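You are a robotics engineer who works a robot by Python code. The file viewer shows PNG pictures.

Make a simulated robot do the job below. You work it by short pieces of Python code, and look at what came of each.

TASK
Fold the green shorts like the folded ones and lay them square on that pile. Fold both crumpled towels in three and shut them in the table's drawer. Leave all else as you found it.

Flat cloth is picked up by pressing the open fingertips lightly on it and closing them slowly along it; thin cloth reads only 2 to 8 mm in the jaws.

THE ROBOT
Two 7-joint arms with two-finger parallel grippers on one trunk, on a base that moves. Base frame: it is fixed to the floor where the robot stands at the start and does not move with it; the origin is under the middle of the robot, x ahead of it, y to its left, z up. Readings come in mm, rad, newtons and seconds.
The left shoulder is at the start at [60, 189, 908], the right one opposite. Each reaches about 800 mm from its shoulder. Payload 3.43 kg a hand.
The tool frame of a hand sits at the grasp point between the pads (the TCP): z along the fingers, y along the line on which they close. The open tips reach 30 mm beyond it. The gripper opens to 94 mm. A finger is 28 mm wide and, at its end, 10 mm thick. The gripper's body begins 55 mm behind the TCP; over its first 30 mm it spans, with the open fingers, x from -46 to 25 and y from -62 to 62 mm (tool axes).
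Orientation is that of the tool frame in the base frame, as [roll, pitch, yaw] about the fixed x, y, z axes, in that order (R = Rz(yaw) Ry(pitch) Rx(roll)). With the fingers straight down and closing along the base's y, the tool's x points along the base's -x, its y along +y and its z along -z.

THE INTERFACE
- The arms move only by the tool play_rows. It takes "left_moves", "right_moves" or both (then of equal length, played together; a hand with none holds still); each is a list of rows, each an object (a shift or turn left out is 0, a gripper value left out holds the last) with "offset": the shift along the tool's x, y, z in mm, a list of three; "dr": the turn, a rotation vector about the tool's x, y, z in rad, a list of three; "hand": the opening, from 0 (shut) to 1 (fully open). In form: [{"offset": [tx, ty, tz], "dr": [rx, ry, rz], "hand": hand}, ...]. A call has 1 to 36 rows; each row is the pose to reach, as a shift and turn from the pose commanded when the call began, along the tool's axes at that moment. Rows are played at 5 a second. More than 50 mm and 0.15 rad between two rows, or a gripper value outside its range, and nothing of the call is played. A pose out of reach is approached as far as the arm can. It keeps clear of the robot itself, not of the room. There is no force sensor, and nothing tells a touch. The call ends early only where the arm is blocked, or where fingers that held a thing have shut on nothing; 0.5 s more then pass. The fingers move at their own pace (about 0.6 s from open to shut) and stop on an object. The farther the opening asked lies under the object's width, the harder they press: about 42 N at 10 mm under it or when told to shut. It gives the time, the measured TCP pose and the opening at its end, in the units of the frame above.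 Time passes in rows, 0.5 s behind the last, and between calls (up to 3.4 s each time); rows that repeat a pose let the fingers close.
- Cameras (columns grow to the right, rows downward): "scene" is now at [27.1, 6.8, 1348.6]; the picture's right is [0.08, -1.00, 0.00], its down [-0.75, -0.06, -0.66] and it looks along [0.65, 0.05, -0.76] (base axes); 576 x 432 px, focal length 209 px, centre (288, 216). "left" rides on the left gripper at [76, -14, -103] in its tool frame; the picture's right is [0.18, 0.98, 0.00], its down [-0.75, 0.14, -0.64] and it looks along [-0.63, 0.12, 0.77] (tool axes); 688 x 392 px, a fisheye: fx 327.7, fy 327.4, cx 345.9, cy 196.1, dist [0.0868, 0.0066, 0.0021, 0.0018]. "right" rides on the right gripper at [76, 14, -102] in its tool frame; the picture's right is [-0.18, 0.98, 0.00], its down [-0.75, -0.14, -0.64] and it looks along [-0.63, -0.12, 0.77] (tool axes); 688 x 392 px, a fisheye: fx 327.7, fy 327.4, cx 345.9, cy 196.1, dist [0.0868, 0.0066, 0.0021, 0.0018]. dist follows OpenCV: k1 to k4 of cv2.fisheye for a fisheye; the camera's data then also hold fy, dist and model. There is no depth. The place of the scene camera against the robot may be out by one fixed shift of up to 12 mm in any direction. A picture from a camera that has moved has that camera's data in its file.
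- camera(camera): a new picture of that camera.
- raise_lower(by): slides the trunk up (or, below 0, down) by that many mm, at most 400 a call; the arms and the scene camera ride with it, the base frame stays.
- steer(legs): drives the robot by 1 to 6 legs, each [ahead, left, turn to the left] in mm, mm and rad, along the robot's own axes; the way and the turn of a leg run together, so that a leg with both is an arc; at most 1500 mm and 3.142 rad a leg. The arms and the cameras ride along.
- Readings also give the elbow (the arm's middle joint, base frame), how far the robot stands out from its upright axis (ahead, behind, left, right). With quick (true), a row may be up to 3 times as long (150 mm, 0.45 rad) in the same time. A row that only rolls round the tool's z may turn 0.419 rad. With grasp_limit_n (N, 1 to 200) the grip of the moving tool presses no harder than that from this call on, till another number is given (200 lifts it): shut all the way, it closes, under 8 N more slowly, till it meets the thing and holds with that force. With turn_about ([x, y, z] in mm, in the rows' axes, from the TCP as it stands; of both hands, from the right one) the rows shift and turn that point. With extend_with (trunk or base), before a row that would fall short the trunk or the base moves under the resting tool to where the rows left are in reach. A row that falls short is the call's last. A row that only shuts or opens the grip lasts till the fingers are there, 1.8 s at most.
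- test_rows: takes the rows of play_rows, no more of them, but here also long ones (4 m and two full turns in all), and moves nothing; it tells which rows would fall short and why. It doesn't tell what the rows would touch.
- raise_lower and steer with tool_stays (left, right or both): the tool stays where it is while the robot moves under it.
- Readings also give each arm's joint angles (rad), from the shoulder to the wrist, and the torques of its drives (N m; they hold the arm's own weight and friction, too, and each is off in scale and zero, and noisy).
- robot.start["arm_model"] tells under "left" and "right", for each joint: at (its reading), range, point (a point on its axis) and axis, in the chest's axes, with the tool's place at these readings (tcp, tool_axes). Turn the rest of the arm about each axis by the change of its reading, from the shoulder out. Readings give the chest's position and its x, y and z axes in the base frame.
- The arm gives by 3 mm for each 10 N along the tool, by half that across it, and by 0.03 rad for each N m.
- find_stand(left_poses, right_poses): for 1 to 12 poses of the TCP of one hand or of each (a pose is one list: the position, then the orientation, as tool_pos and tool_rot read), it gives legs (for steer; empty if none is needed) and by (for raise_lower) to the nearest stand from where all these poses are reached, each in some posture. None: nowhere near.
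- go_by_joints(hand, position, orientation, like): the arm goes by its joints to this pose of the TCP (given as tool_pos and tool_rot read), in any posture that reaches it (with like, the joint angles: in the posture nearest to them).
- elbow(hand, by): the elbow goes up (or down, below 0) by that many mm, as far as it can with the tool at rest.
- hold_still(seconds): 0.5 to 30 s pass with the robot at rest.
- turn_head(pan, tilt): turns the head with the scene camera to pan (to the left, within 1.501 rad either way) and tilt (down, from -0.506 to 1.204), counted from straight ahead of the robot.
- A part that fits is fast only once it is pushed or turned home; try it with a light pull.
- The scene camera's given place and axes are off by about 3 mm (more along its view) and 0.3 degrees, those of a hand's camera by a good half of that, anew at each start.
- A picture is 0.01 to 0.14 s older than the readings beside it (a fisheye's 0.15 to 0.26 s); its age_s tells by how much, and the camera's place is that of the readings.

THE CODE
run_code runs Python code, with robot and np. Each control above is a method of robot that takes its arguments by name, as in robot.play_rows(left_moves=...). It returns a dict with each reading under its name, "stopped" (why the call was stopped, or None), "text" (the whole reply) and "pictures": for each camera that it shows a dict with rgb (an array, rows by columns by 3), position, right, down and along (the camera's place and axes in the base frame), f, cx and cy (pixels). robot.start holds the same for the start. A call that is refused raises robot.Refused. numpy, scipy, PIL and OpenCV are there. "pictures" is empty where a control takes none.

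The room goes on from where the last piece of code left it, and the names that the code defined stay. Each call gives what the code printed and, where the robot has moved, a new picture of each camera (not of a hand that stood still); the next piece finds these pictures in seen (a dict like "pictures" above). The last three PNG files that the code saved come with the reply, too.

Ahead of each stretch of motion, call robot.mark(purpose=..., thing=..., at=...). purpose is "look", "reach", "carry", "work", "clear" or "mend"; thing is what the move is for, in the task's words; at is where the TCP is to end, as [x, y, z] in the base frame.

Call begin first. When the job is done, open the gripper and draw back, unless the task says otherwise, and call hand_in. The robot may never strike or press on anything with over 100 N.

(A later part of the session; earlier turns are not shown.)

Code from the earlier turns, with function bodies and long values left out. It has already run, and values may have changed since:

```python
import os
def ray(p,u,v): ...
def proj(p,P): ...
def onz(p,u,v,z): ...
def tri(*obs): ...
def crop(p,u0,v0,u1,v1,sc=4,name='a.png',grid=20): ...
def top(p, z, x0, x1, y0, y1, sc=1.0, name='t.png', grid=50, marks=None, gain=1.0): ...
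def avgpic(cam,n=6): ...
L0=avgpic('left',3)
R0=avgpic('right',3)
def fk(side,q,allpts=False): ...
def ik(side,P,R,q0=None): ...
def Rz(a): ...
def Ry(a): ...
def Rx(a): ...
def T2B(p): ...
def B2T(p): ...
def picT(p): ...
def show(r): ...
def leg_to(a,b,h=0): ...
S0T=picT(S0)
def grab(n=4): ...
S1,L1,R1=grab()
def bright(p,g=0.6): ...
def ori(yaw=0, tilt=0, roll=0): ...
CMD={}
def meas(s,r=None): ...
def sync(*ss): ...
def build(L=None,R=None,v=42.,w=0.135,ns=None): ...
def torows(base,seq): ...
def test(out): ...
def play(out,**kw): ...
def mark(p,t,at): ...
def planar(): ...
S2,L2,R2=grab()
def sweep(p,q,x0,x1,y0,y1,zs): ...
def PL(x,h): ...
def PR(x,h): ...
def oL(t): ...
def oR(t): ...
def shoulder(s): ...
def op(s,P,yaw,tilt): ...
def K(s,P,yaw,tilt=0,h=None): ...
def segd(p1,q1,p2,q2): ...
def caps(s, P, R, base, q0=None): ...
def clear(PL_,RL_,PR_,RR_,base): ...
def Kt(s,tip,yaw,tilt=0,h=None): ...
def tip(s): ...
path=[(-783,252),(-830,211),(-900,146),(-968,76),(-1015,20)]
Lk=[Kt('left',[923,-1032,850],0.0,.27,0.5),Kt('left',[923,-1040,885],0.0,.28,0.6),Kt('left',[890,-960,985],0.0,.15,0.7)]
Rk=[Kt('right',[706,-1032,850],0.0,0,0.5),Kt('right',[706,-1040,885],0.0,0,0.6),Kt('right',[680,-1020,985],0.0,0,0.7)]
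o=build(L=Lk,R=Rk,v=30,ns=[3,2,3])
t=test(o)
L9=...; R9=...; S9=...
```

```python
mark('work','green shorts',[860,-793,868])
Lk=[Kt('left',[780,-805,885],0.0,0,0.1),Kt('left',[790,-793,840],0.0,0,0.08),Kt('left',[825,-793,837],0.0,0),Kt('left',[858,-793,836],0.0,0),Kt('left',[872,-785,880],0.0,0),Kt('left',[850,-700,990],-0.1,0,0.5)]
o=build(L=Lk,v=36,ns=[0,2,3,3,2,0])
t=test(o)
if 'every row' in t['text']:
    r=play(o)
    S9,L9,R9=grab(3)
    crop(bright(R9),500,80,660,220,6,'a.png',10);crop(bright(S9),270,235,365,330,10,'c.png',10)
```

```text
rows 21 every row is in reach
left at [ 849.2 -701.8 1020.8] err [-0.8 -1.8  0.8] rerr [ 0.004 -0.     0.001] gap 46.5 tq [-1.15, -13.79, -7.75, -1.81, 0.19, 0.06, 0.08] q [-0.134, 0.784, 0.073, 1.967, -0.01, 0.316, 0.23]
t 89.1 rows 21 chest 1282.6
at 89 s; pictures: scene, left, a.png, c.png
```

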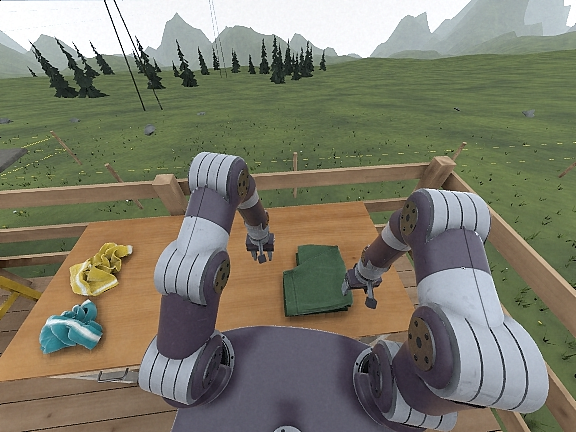

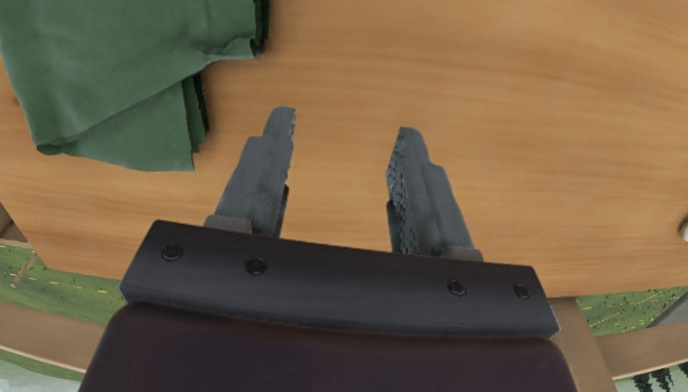

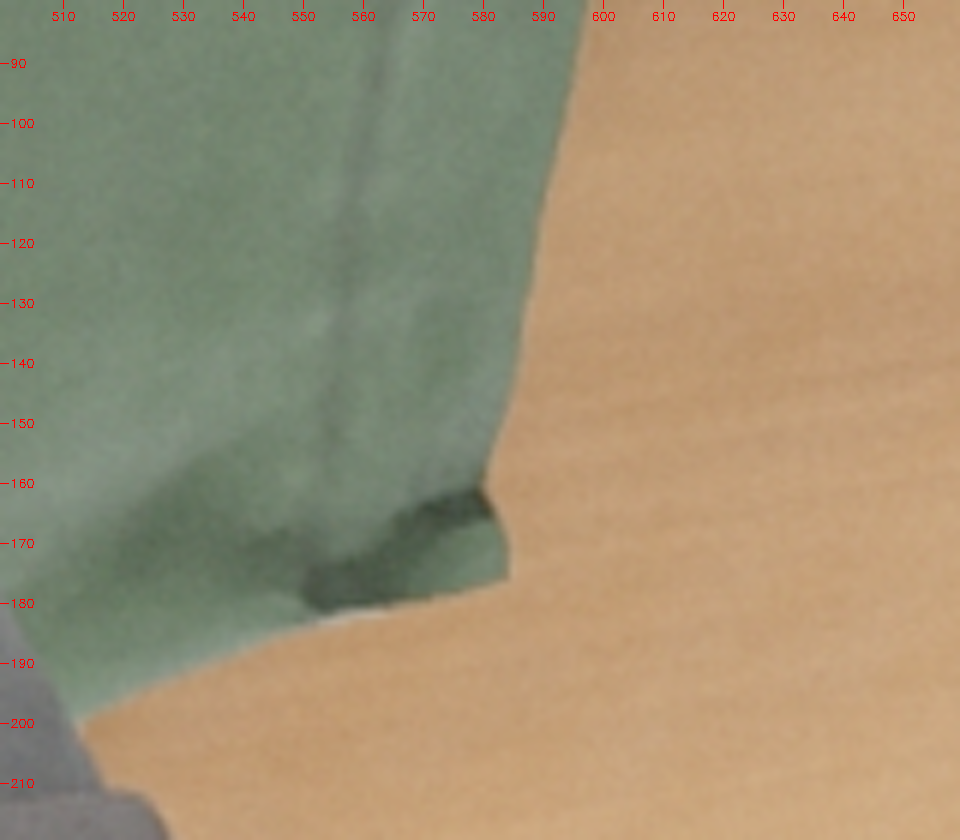

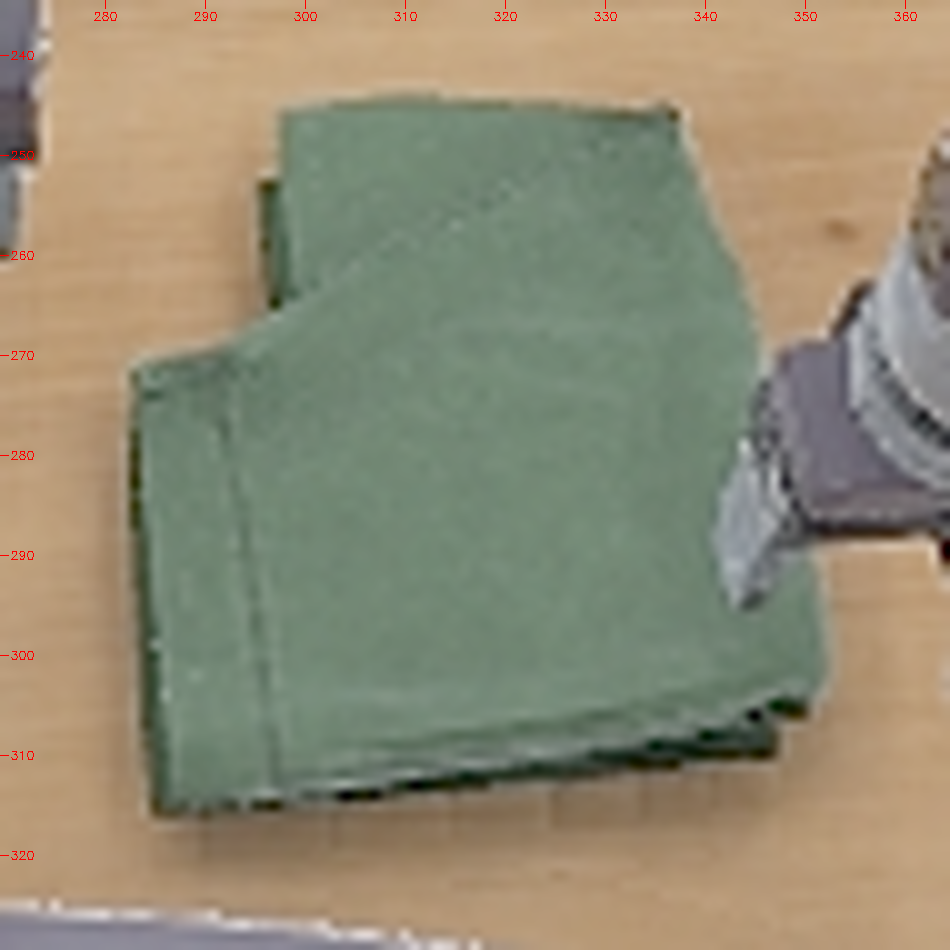

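```python
for z in(100,200,300): print(z,onz(R2,436,131,z).round(),onz(R2,512,119,z).round())
print(B2T([555,323,0]))
L0T,R0T=picT(L0),picT(R0)
for z in (620,640,660): print(onz(L0T,364,153,z).round(),onz(S0T,239,228.5,z).round(),onz(R0T,320,249,z).round())
print(os.listdir('pics')[:60])
S9=picT(avgpic('scene',8))
crop(bright(S9,0.8),20,230,170,400,6,'a.png',10)
top(S9,810,550,1250,-150,400,1.6,'b.png',50)
```

```text
100 [ 418. -229.  100.] [ 167. -237.  100.]
200 [ 439. -288.  200.] [ 216. -295.  200.]
300 [ 460. -346.  300.] [ 265. -353.  300.]
[600.96939496 226.25159959   0.        ]
[589. 163. 620.] [604. 166. 620.] [ 592. -330.  620.]
[576. 162. 640.] [589. 161. 640.] [ 571. -319.  640.]
[564. 160. 660.] [573. 157. 660.] [ 550. -309.  660.]
['001_scene.png', '090_scene.png', '139_right.png', '151_right.png', '123_left.png', '142_left.json', '083_left.json', '100_scene.json', '175_scene.json', '054_left.png', '093_right.json', '065_left.png', '020_scene.png', '077_left.png', '053_scene.png', '001_right.png', '056_right.png', '028_right.json', '129_scene.json', '158_right.png', '061_scene.json', '154_scene.png', '060_left.json', '070_left.json', '154_scene.json', '185_scene.json', '036_scene.png', '074_left.png', '070_left.png', '102_scene.png', '132_right.json', '086_right.json', '127_left.json', '189_scene.png', '124_left.json', '056_right.json', '157_right.png', '109_scene.png', '080_scene.png', '012_right.png', '140_right.json', '137_left.json', '058_right.png', '173_scene.json', '167_right.json', '063_scene.png', '166_left.json', '097_right.png', '167_right.png', '127_left.png', '095_right.png', '107_scene.json', '091_left.json', '135_right.png', '058_left.png', '019_scene.json', '170_scene.json', '097_scene.json', '156_left.json', '011_right.json']
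at 89 s; pictures: a.png, b.png
```

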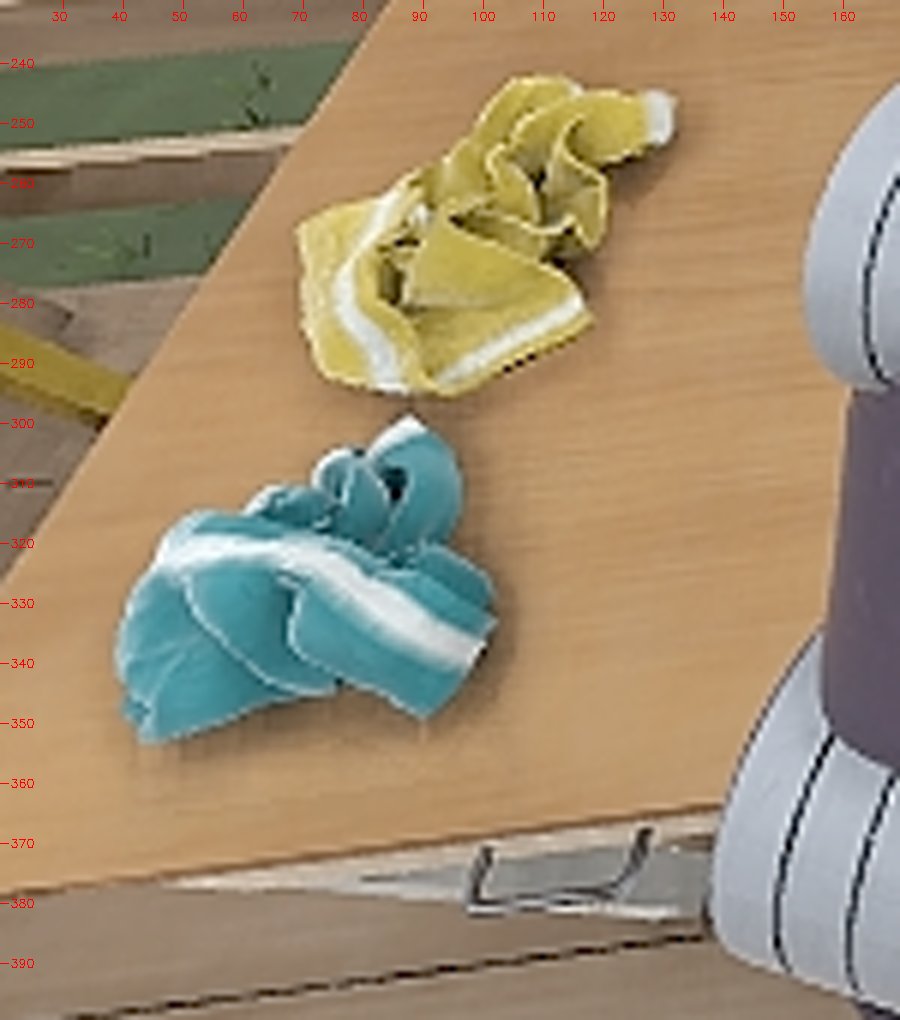

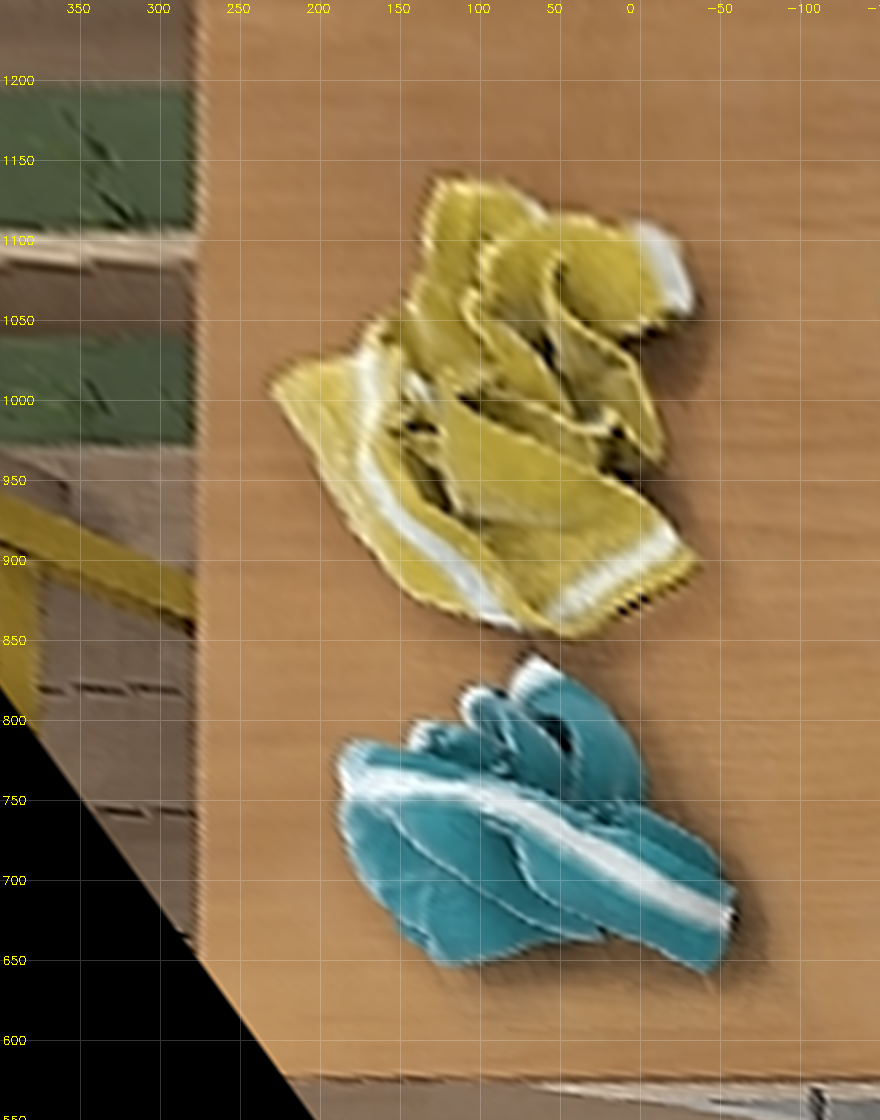

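```python
mark('reach','yellow towel',[1000,210,850])
r=robot.steer(legs=[leg_to(420,-80,0)]); show(r); sync()
S10,L10,R10=grab(4)
crop(bright(L10,0.8),0,0,688,392,2,'a.png');crop(bright(R10,0.8),344,0,688,392,3,'b.png')
```

```text
left T [ 847.7   55.8 1020.7] rot [3.136, 0.0, -2.892] gap 46.5 q [-0.134, 0.784, 0.073, 1.967, -0.01, 0.316, 0.229]
right T [ 738.7 -289.3 1014.6] rot [3.138, 0.002, -2.796] gap 66.8 q [0.068, 0.127, 0.981, 1.854, 0.014, 0.178, -0.262]
t 93.0 base T [417.9 -82.9] 0.002 chest z 1282.7 stopped None
at 93 s; pictures: scene, right, left, a.png, b.png
```

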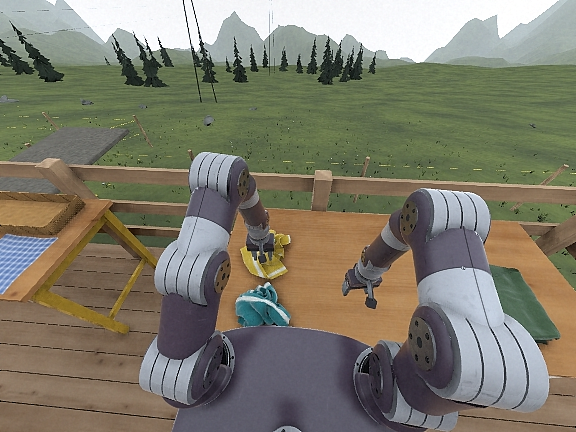

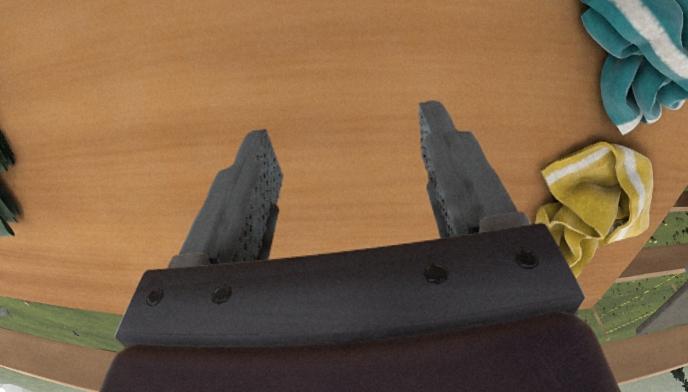

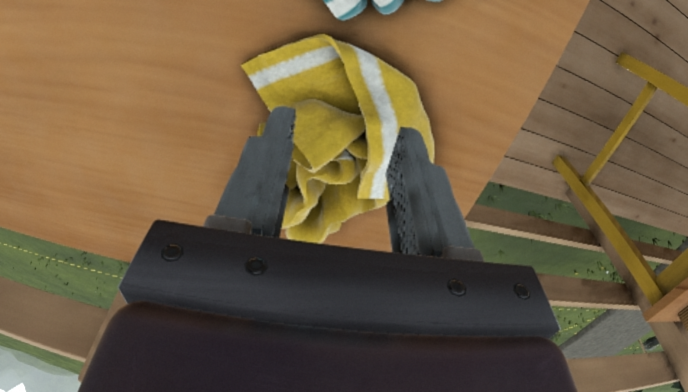

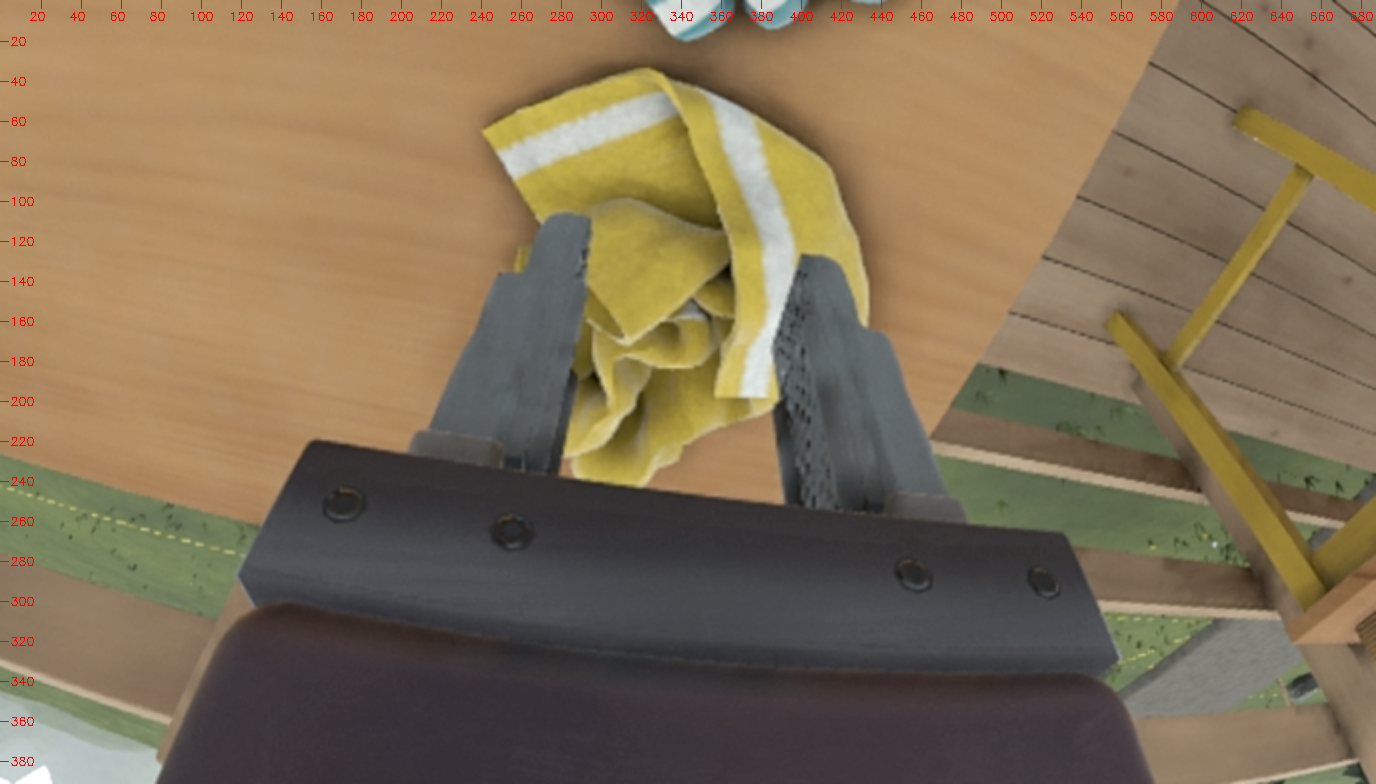

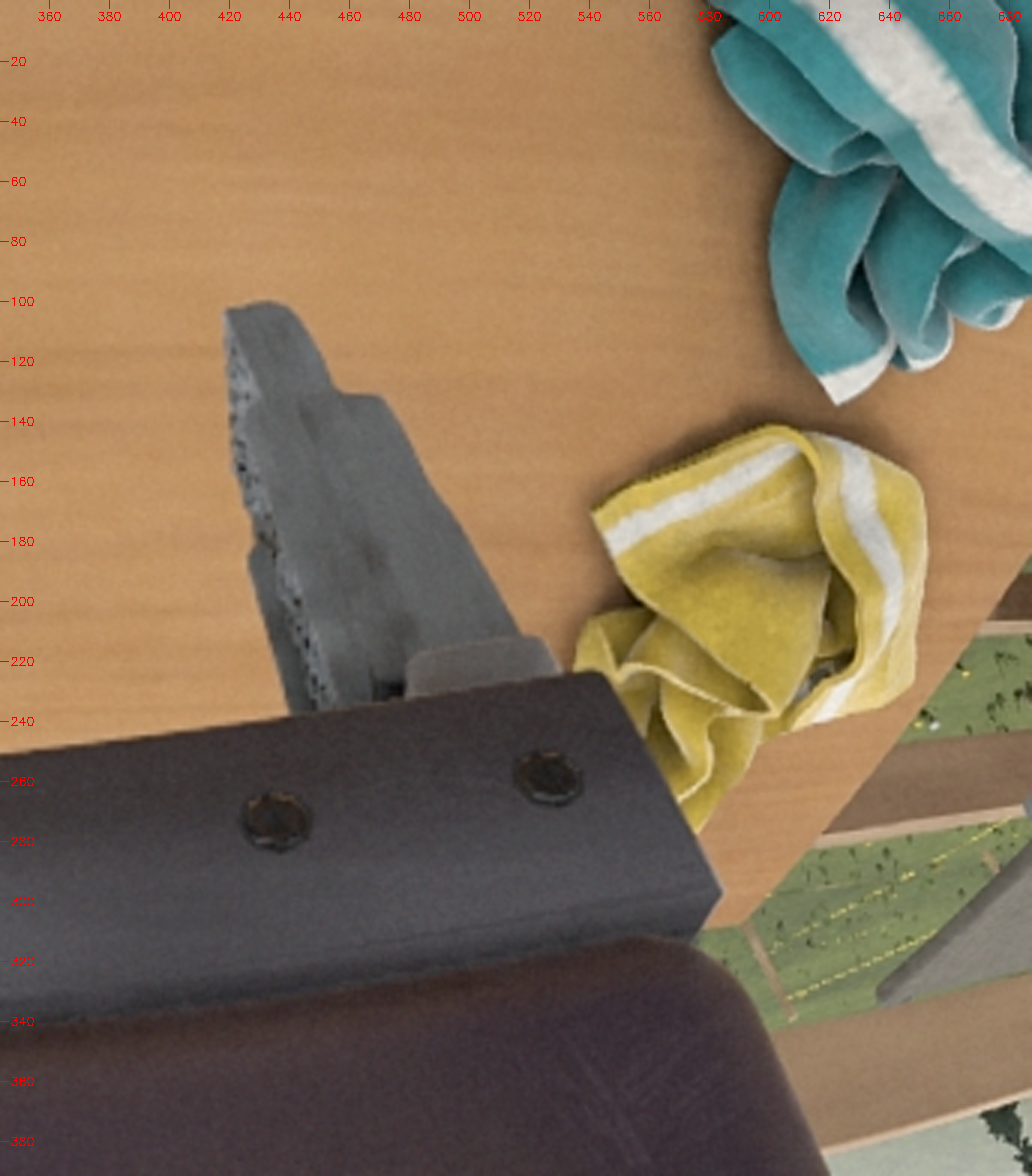

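```python
crop(bright(L1,0.8),500,100,660,280,6,'a.png',10); crop(bright(L10,0.8),230,20,450,250,5,'b.png',10); crop(bright(R10,0.8),530,130,670,290,6,'c.png',10)
print('A',tri((L10,240.5,64.5),(R10,540.5,170),(L1,536,134)))
print('B',tri((L10,357,198),(R10,604,241),(L1,588,231)))
print('B stripe',tri((L10,376,198),(R10,617,239),(L1,600,229)))
print('twist',tri((L10,324,34),(R10,603,141),(L1,602,114)))
```

```text
A (array([889.4, -38.4, 802.9]), [3.7, 5.5, 1.9])
B (array([997.4, 113.2, 837. ]), [4.5, 4.9, 0.8])
B stripe (array([989.9, 133.2, 839.3]), [4.4, 3.8, 1.0])
twist (array([839.2,  36.1, 806.3]), [4.5, 5.7, 1.3])
at 93 s; pictures: a.png, b.png, c.png
```

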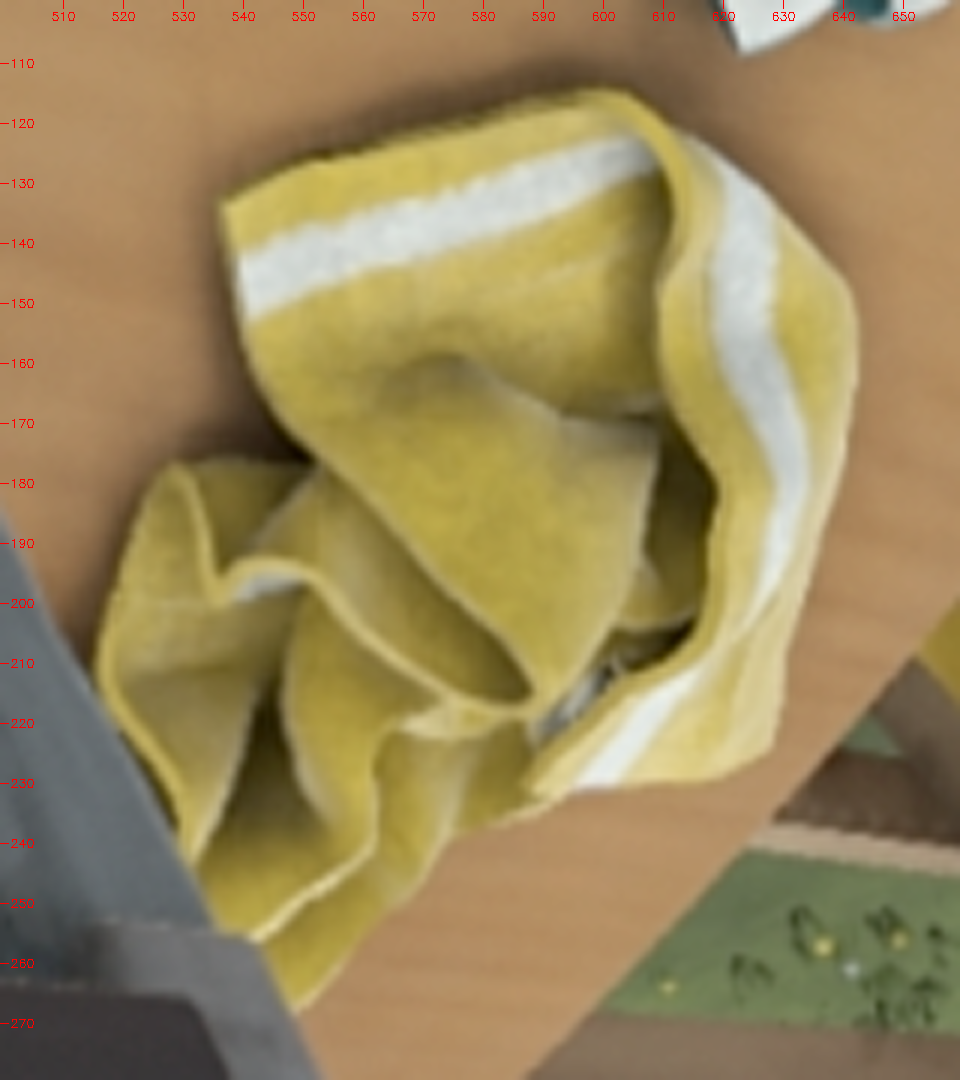

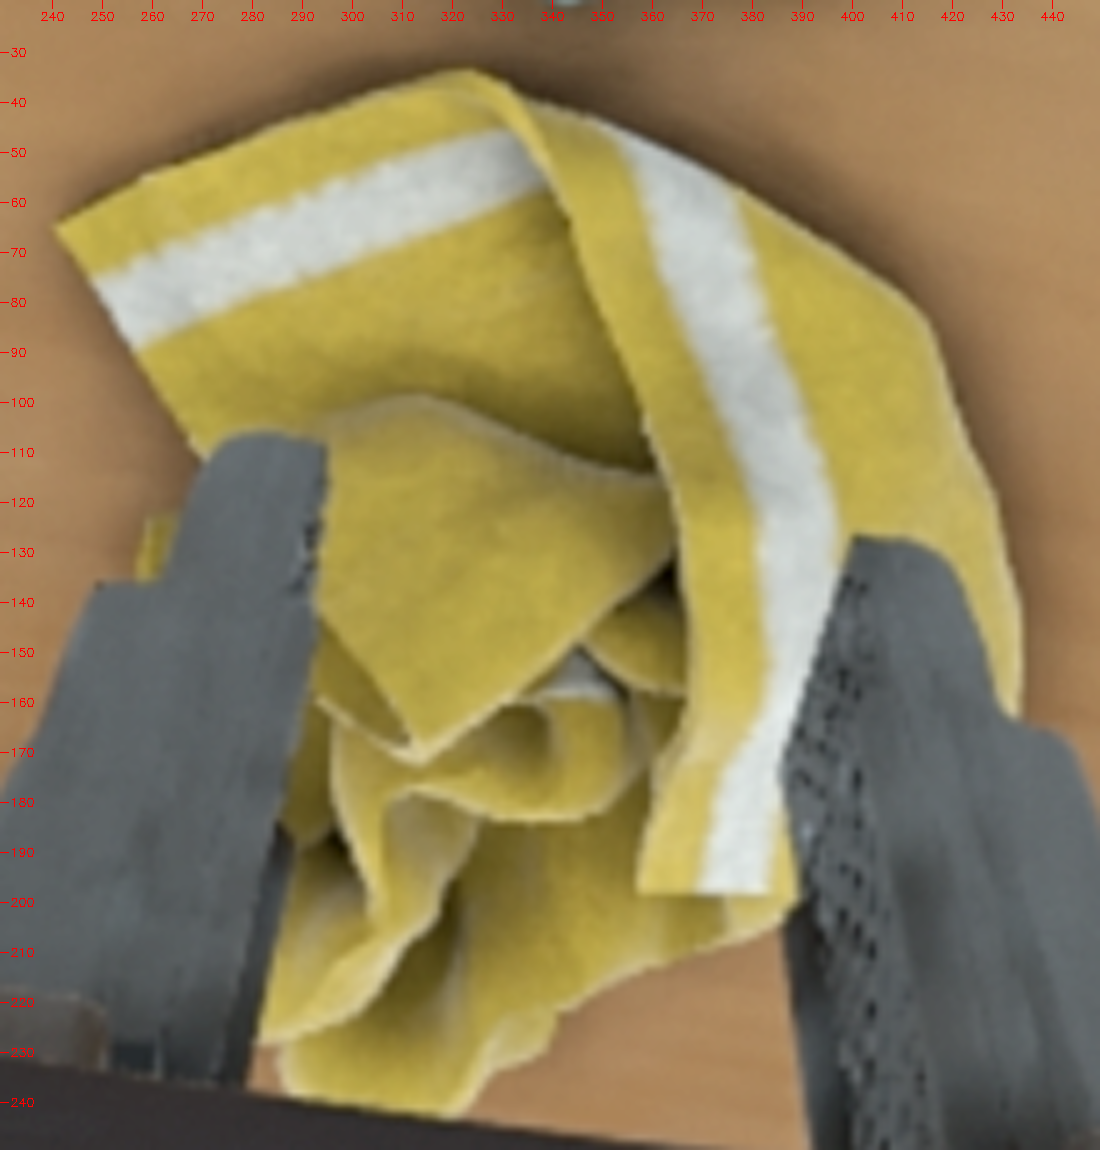

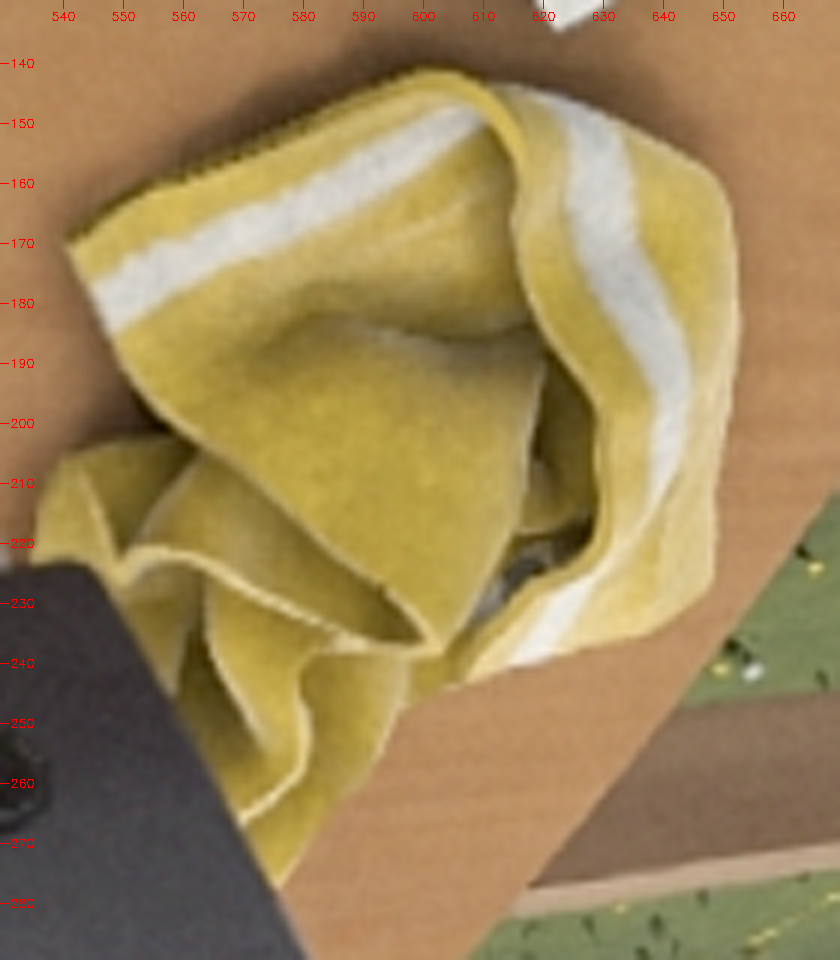

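```python
print('left fold',tri((L1,628,224),(R10,648,226),(S9,69,268)))
print('peak',tri((L10,313,172),(R10,602,238),(L1,588,218)))
print('bend',tri((L10,414,81),(R10,649,159),(L1,641,149)))
# curves by epipolar matching between L10 and R10/L1
def curve_tri(p,pts,q,qpts):
    qp=np.array(qpts,float); s=np.linspace(0,len(qp)-1,300); Q=np.stack([np.interp(s,range(len(qp)),qp[:,i]) for i in(0,1)],1)
    for uv in pts:
        o,d=ray(p,*uv); best=None
        ts=np.arange(60,600,0.5); X=o+ts[:,None]*d; X=X[(X[:,2]>790)&(X[:,2]<900)]; U=proj(q,X)
        D=np.linalg.norm(U[:,None]-Q[None],axis=2).min(1); i=D.argmin(); print(uv,X[i].round(),round(D[i],1))
e10=[(345,65),(358,100),(366,125),(367,160),(361,178),(357,198)]
curve_tri(L10,e10,L1,[(602,114),(611,125),(612,138),(609,150),(612,165),(619,180),(618,195),(615,208),(603,216),(588,231)])
curve_tri(L10,e10,R10,[(603,141),(615,153),(615,170),(620,186),(628,200),(628,220),(617,228),(604,241)])
print('long edge');curve_tri(L10,[(370,198),(383,198)],L1,[(588,231),(600,229),(618,229),(628,224)])
print('stripe');curve_tri(L10,[(366,70),(380,105),(390,130),(386,170),(376,198)],L1,[(617,125),(623,140),(624,160),(630,178),(628,198),(615,212),(600,229)])
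print('A edge');curve_tri(L10,[(240.5,64.5),(260,55),(290,42),(257,90),(270,112)],L1,[(602,114),(575,121),(548,128),(536,134),(540,153),(545,168),(555,178)])
top(bright(L10,0.8),838,880,1100,20,240,4,'a.png',20)
top(bright(L10,0.8),803,800,1020,-100,120,4,'b.png',20)
```

```text
left fold (array([995.6, 232.3, 809.4]), [3.7, 4.8, 8.3])
peak (array([952.2,  55.4, 868.5]), [4.4, 5.5, 2.4])
bend (array([860.4, 132.9, 810.5]), [3.1, 6.1, 3.1])
(345, 65) [864.  60. 820.] 0.1
(358, 100) [893.  81. 825.] 0.2
(366, 125) [908.  93. 844.] 0.1
(367, 160) [939. 103. 855.] 0.1
(361, 178) [968. 107. 845.] 0.1
(357, 198) [999. 111. 842.] 2.6
(345, 65) [862.  60. 826.] 0.2
(358, 100) [888.  79. 838.] 0.1
(366, 125) [904.  92. 851.] 0.2
(367, 160) [942. 105. 850.] 0.0
(361, 178) [971. 108. 841.] 0.0
(357, 198) [1002.  112.  838.] 5.9
long edge
(370, 198) [1008.  131.  826.] 0.4
(383, 198) [1008.  148.  820.] 0.1
stripe
(366, 70) [862.  80. 823.] 0.2
(380, 105) [888. 102. 834.] 0.1
(390, 130) [908. 118. 842.] 0.1
(386, 170) [954. 130. 841.] 0.1
(376, 198) [993. 132. 842.] 3.5
A edge
(240.5, 64.5) [892. -39. 806.] 0.1
(260, 55) [880. -23. 799.] 0.2
(290, 42) [859.   5. 806.] 0.2
(257, 90) [915. -19. 807.] 0.1
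(270, 112) [930.  -1. 820.] 0.0
at 93 s; pictures: a.png, b.png
```

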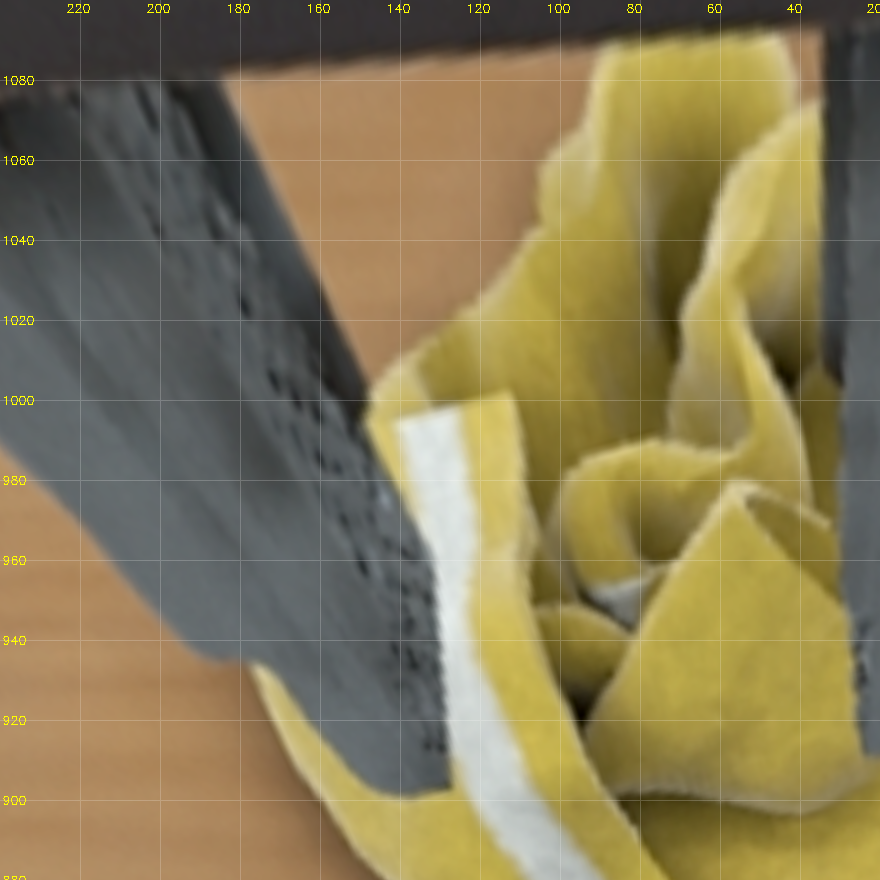

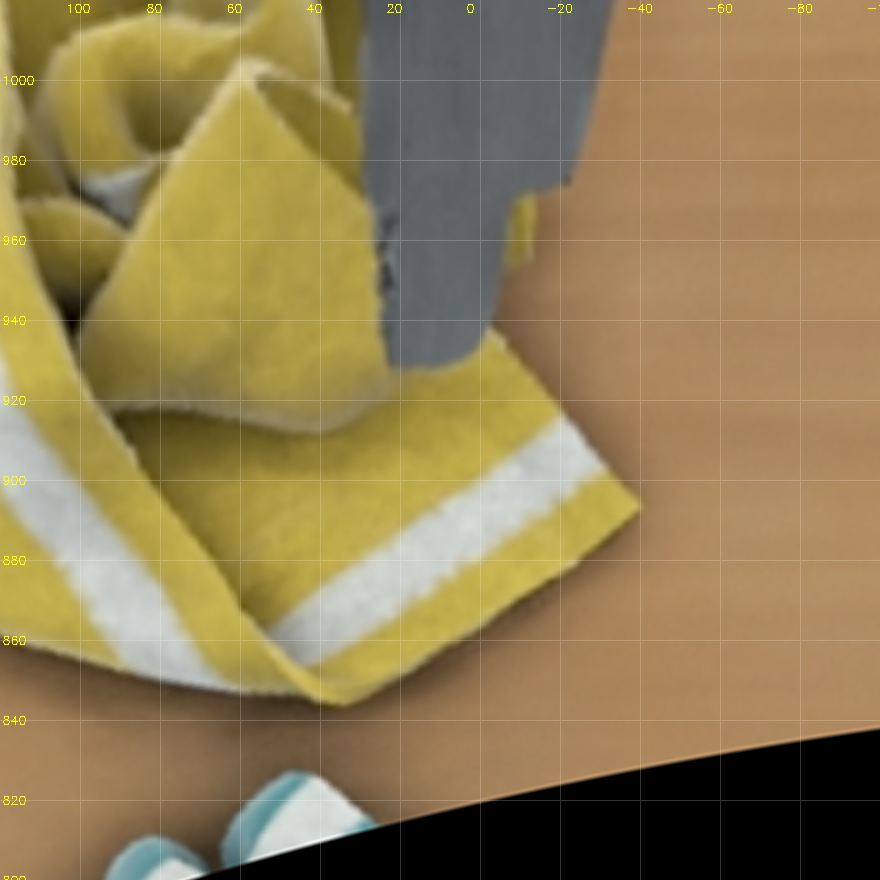

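```python
QB=ori(0,0.1,0.75); dB=QB[:,2]; tipB=np.array([986,130,823.])
PB=tipB-30*dB
print(dB,PB, caps('left',PB,QB,(418,-83,0,1282))[1:])
o=build(L=[(PB-65*dB+[0,0,10],QB,0.36)],v=30,w=0.1); t=test(o)
o2=build(L=[(PB-65*dB+[0,0,10],QB,0.36),(PB,QB)],v=30,w=0.1); t2=test(o2)
```

```text
[ 0.073047    0.68163876 -0.72803347] [983.80859001 109.5508372  844.84100417] (np.float64(13.67659331343378), array([-0.25825572,  1.82237375, -0.21553612,  0.92842045, -0.94725164,
        0.93993   ,  0.99030303]))
rows 8 left hand would fall short: row 8 (row 8: joint 6 at its end (1 is at the shoulder); short by 21.0 mm and 0.087 rad; another posture of the arm reaches the last pose; with extend_with the robot looks for a place from which the rows are in reach)
rows 11 left hand would fall short: row 7, 8, 9, 10, 11 (row 7: joint 6 at its end (1 is at the shoulder); short by 5.0 mm and 0.017 rad; another posture of the arm reaches the last pose; with extend_with the robot looks for a place from which the rows are in reach)
at 93 s; pictures: scene
```

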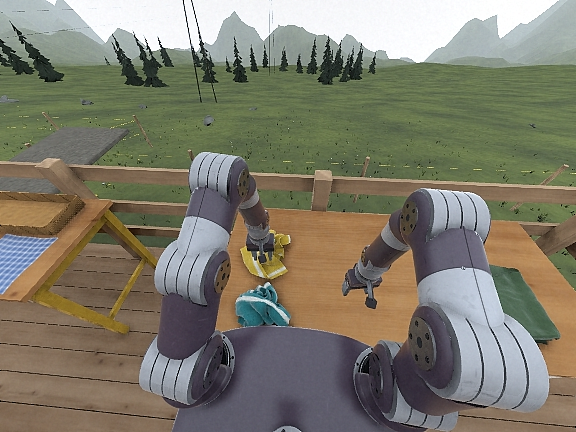

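```python
for tl,rl in((0.25,0.7),(0.35,0.7),(0.3,0.62),(0.45,0.7)):
    QB=ori(0,tl,rl); dB=QB[:,2]; PB=tipB-30*dB
    print(tl,rl,dB.round(2),QB[:,1].round(2),caps('left',PB,QB,(418,-83,0,1282))[2].round(2))
    o2=build(L=[(PB-60*dB+[0,0,5],QB,0.36),(PB,QB)],v=30,w=0.1); t2=test(o2)
```

```text
0.25 0.7 [ 0.19  0.64 -0.74] [-0.16  0.76  0.62] [-0.27  1.71 -0.04  0.93 -1.06  0.88  1.21]
rows 11 every row is in reach
0.35 0.7 [ 0.26  0.64 -0.72] [-0.22  0.76  0.61] [-0.28  1.64  0.05  0.98 -1.21  0.83  1.43]
rows 11 every row is in reach
0.3 0.62 [ 0.24  0.58 -0.78] [-0.17  0.81  0.56] [-0.24  1.59  0.07  1.02 -1.17  0.74  1.34]
rows 10 every row is in reach
0.45 0.7 [ 0.33  0.64 -0.69] [-0.28  0.76  0.58] [-0.29  1.59  0.15  0.99 -1.36  0.81  1.65]
rows 12 every row is in reach
at 93 s; pictures: scene
```

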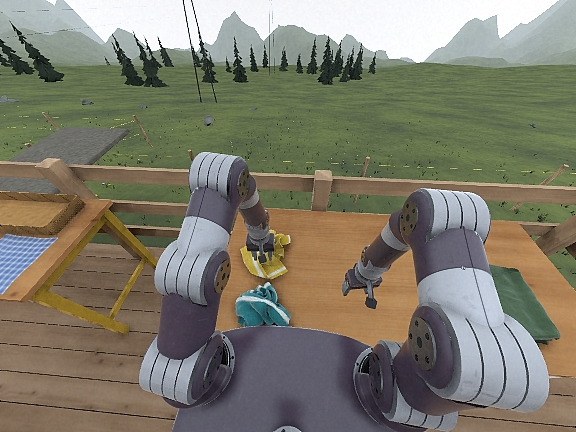

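```python
QB=ori(0,0.28,0.7); dB=QB[:,2]; PB=tipB-30*dB
yA=np.radians(124)
print(clear(PB-55*dB,QB,[850,-240,950],ori(yA-0.5),(418,-83,0,1282)))
mark('reach','yellow towel',PB)
o=build(L=[(PB-55*dB+[0,0,5],QB,0.36)],R=[([850,-240,950],ori(yA-0.6),0.45)],v=30,w=0.125); t=test(o)
if 'every row' in t['text']:
    r=play(o); S11,L11,R11=grab(2)
    crop(bright(L11,0.8),200,0,520,260,4,'a.png',10); crop(bright(R11,0.8),0,0,688,392,2,'b.png')
```

```text
(103, np.float64(0.0), np.float64(0.0), array([-1.08,  0.88]), array([-0.  ,  0.33]))
rows 12 every row is in reach
left at [969.2  75.8 889.7] err [ 1.1  0.5 -0.8] rerr [-0.005  0.004  0.002] gap 34.6 tq [-1.01, -18.06, -8.91, -2.24, -0.16, 0.66, 0.09] q [-0.347, 1.47, 0.101, 1.079, -1.068, 0.876, 1.328]
right at [ 849.5 -239.7  950. ] err [-0.5  0.3  0. ] rerr [-0.002 -0.    -0.001] gap 42.7 tq [-0.02, -11.41, -7.98, -2.32, -0.14, 0.0, -0.06] q [-0.086, 0.59, 0.853, 1.367, -0.007, 0.33, -1.471]
t 96.6 rows 12 chest 1282.7
at 97 s; pictures: scene, right, left, a.png, b.png
```

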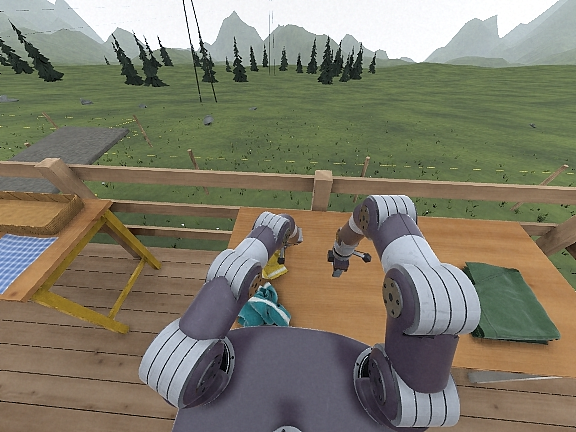

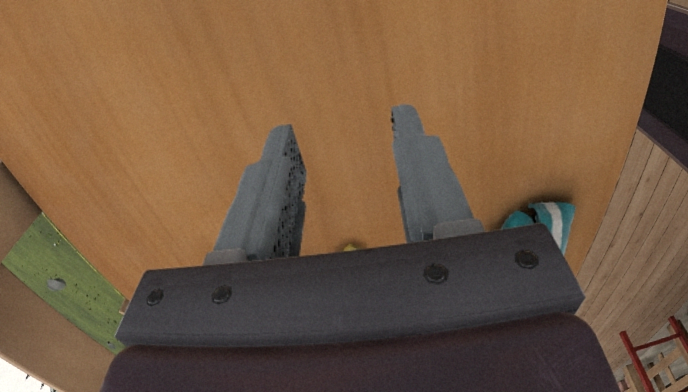

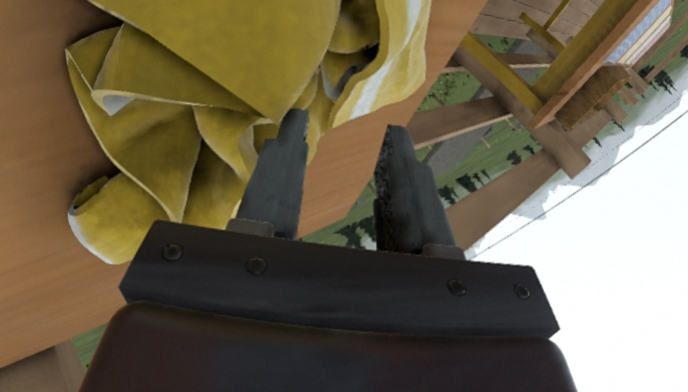

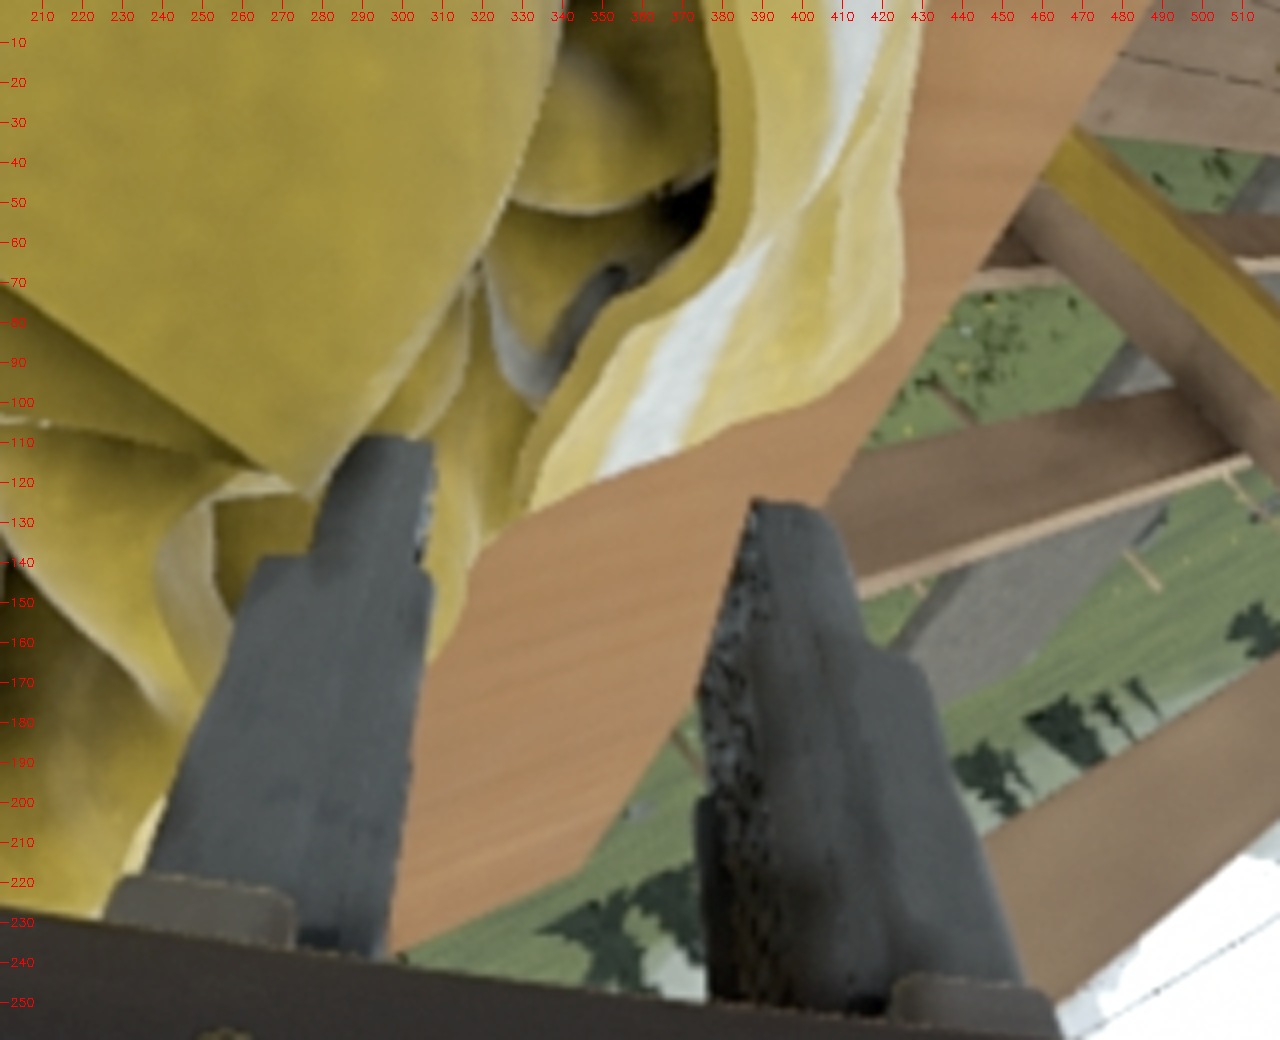

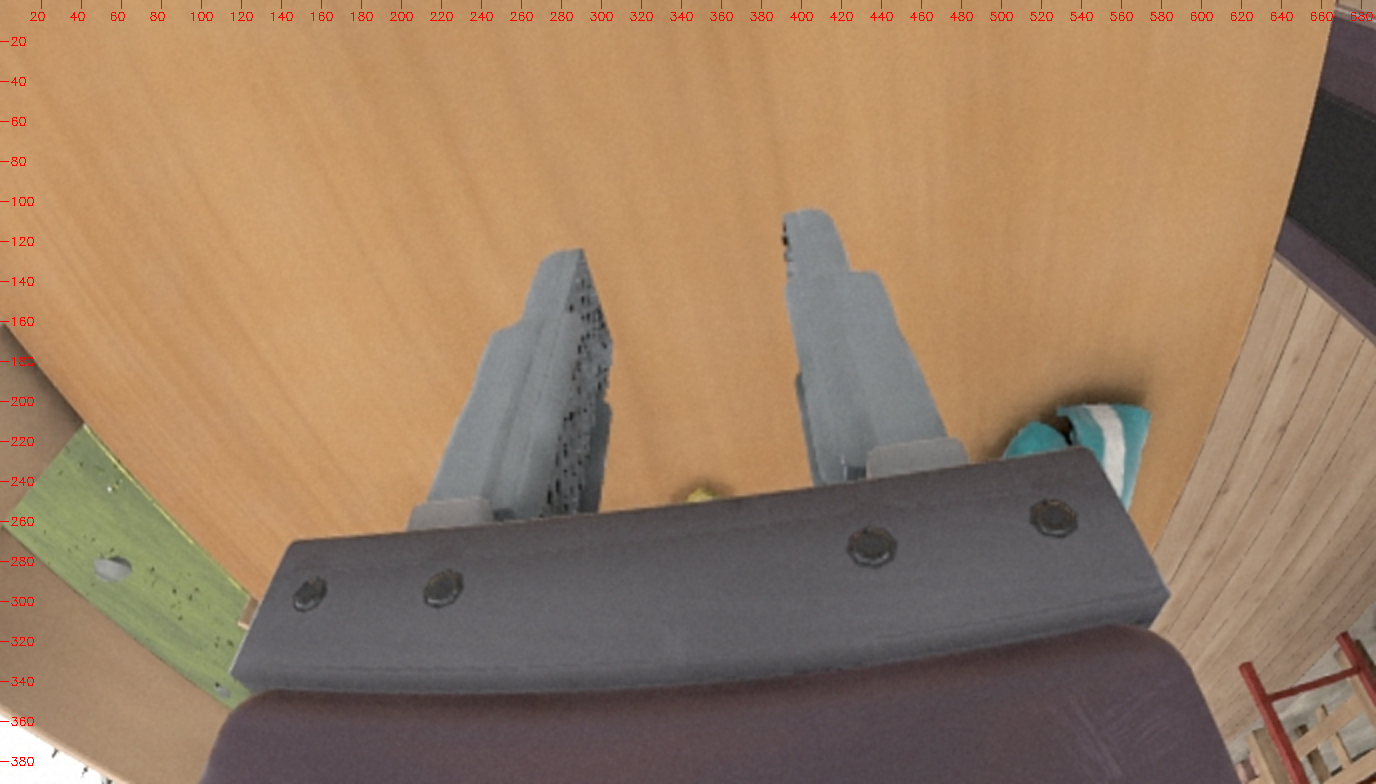

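```python
P,Q=meas('left')
for n,a,b in(('B',(357,198),(331,128)),('stripe in',(369,198),(349,119)),('stripe out',(383,198),(369,110))):
    X,e=tri((L10,*a),(L11,*b)); print(n,X,e,'tool',(Q.T@(X-P)).round(1))
curve_tri(L10,[(366,125),(367,160),(361,178),(358,190)],L11,[(383,0),(388,30),(386,58),(376,72),(356,84),(340,105),(331,128)])
for X in([939,103,853],[968,107,843],[985,110,840]): print((Q.T@(np.array(X)-P)).round(1))
```

```text
B [996.1 111.6 842.9] [1.8, 1.8] tool [-13.3  -6.1  63.1]
stripe in [993.3 124.9 841.6] [1.9, 1.9] tool [-10.3   3.8  72. ]
stripe out [989.9 140.4 840.7] [1.9, 1.9] tool [-6.8 15.8 81.9]
(366, 125) [904.  92. 851.] 22.6
(367, 160) [935. 102. 861.] 0.3
(361, 178) [967. 106. 847.] 0.1
(358, 190) [985. 108. 845.] 0.1
[38.9  3.7 38.3]
[13.7 -4.6 54.3]
[-1.8 -7.1 62. ]
at 97 s; pictures: none, as the robot has not moved
```

```python
P,Q=CMD['left']
G=P+Q@np.array([2,1,58])
o=build(L=[(G,Q)],v=20); r=play(o)
L12=picT(avgpic('left',2)); crop(bright(L12,0.8),200,0,520,260,3,'a.png',10)
o=build(L=[(G+Q@np.array([0,0,1.5]),Q,0.0),(None,None,0)],ns=[2,1]); r=play(o)
L12=picT(avgpic('left',2)); crop(bright(L12,0.8),200,0,520,260,3,'b.png',10)
```

```text
left at [979.4 114.1 847.8] err [ 1.2  0.7 -0.1] rerr [-0.007 -0.005 -0.003] gap 33.9 tq [-0.69, -15.35, -7.16, -1.19, 0.11, 0.41, 0.02] q [-0.264, 1.614, 0.086, 0.939, -1.131, 0.84, 1.302]
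t 98.1 rows 3 chest 1282.8
left at [980.1 114.7 845.5] err [ 1.6  0.3 -1.3] rerr [-0.002 -0.003 -0.004] gap 7.3 tq [-0.7, -17.58, -8.75, -2.65, -0.1, 0.6, 0.06] q [-0.265, 1.63, 0.08, 0.923, -1.126, 0.848, 1.293]
t 103.7 rows 3 chest 1282.7
at 104 s; pictures: scene, left, a.png, b.png
```

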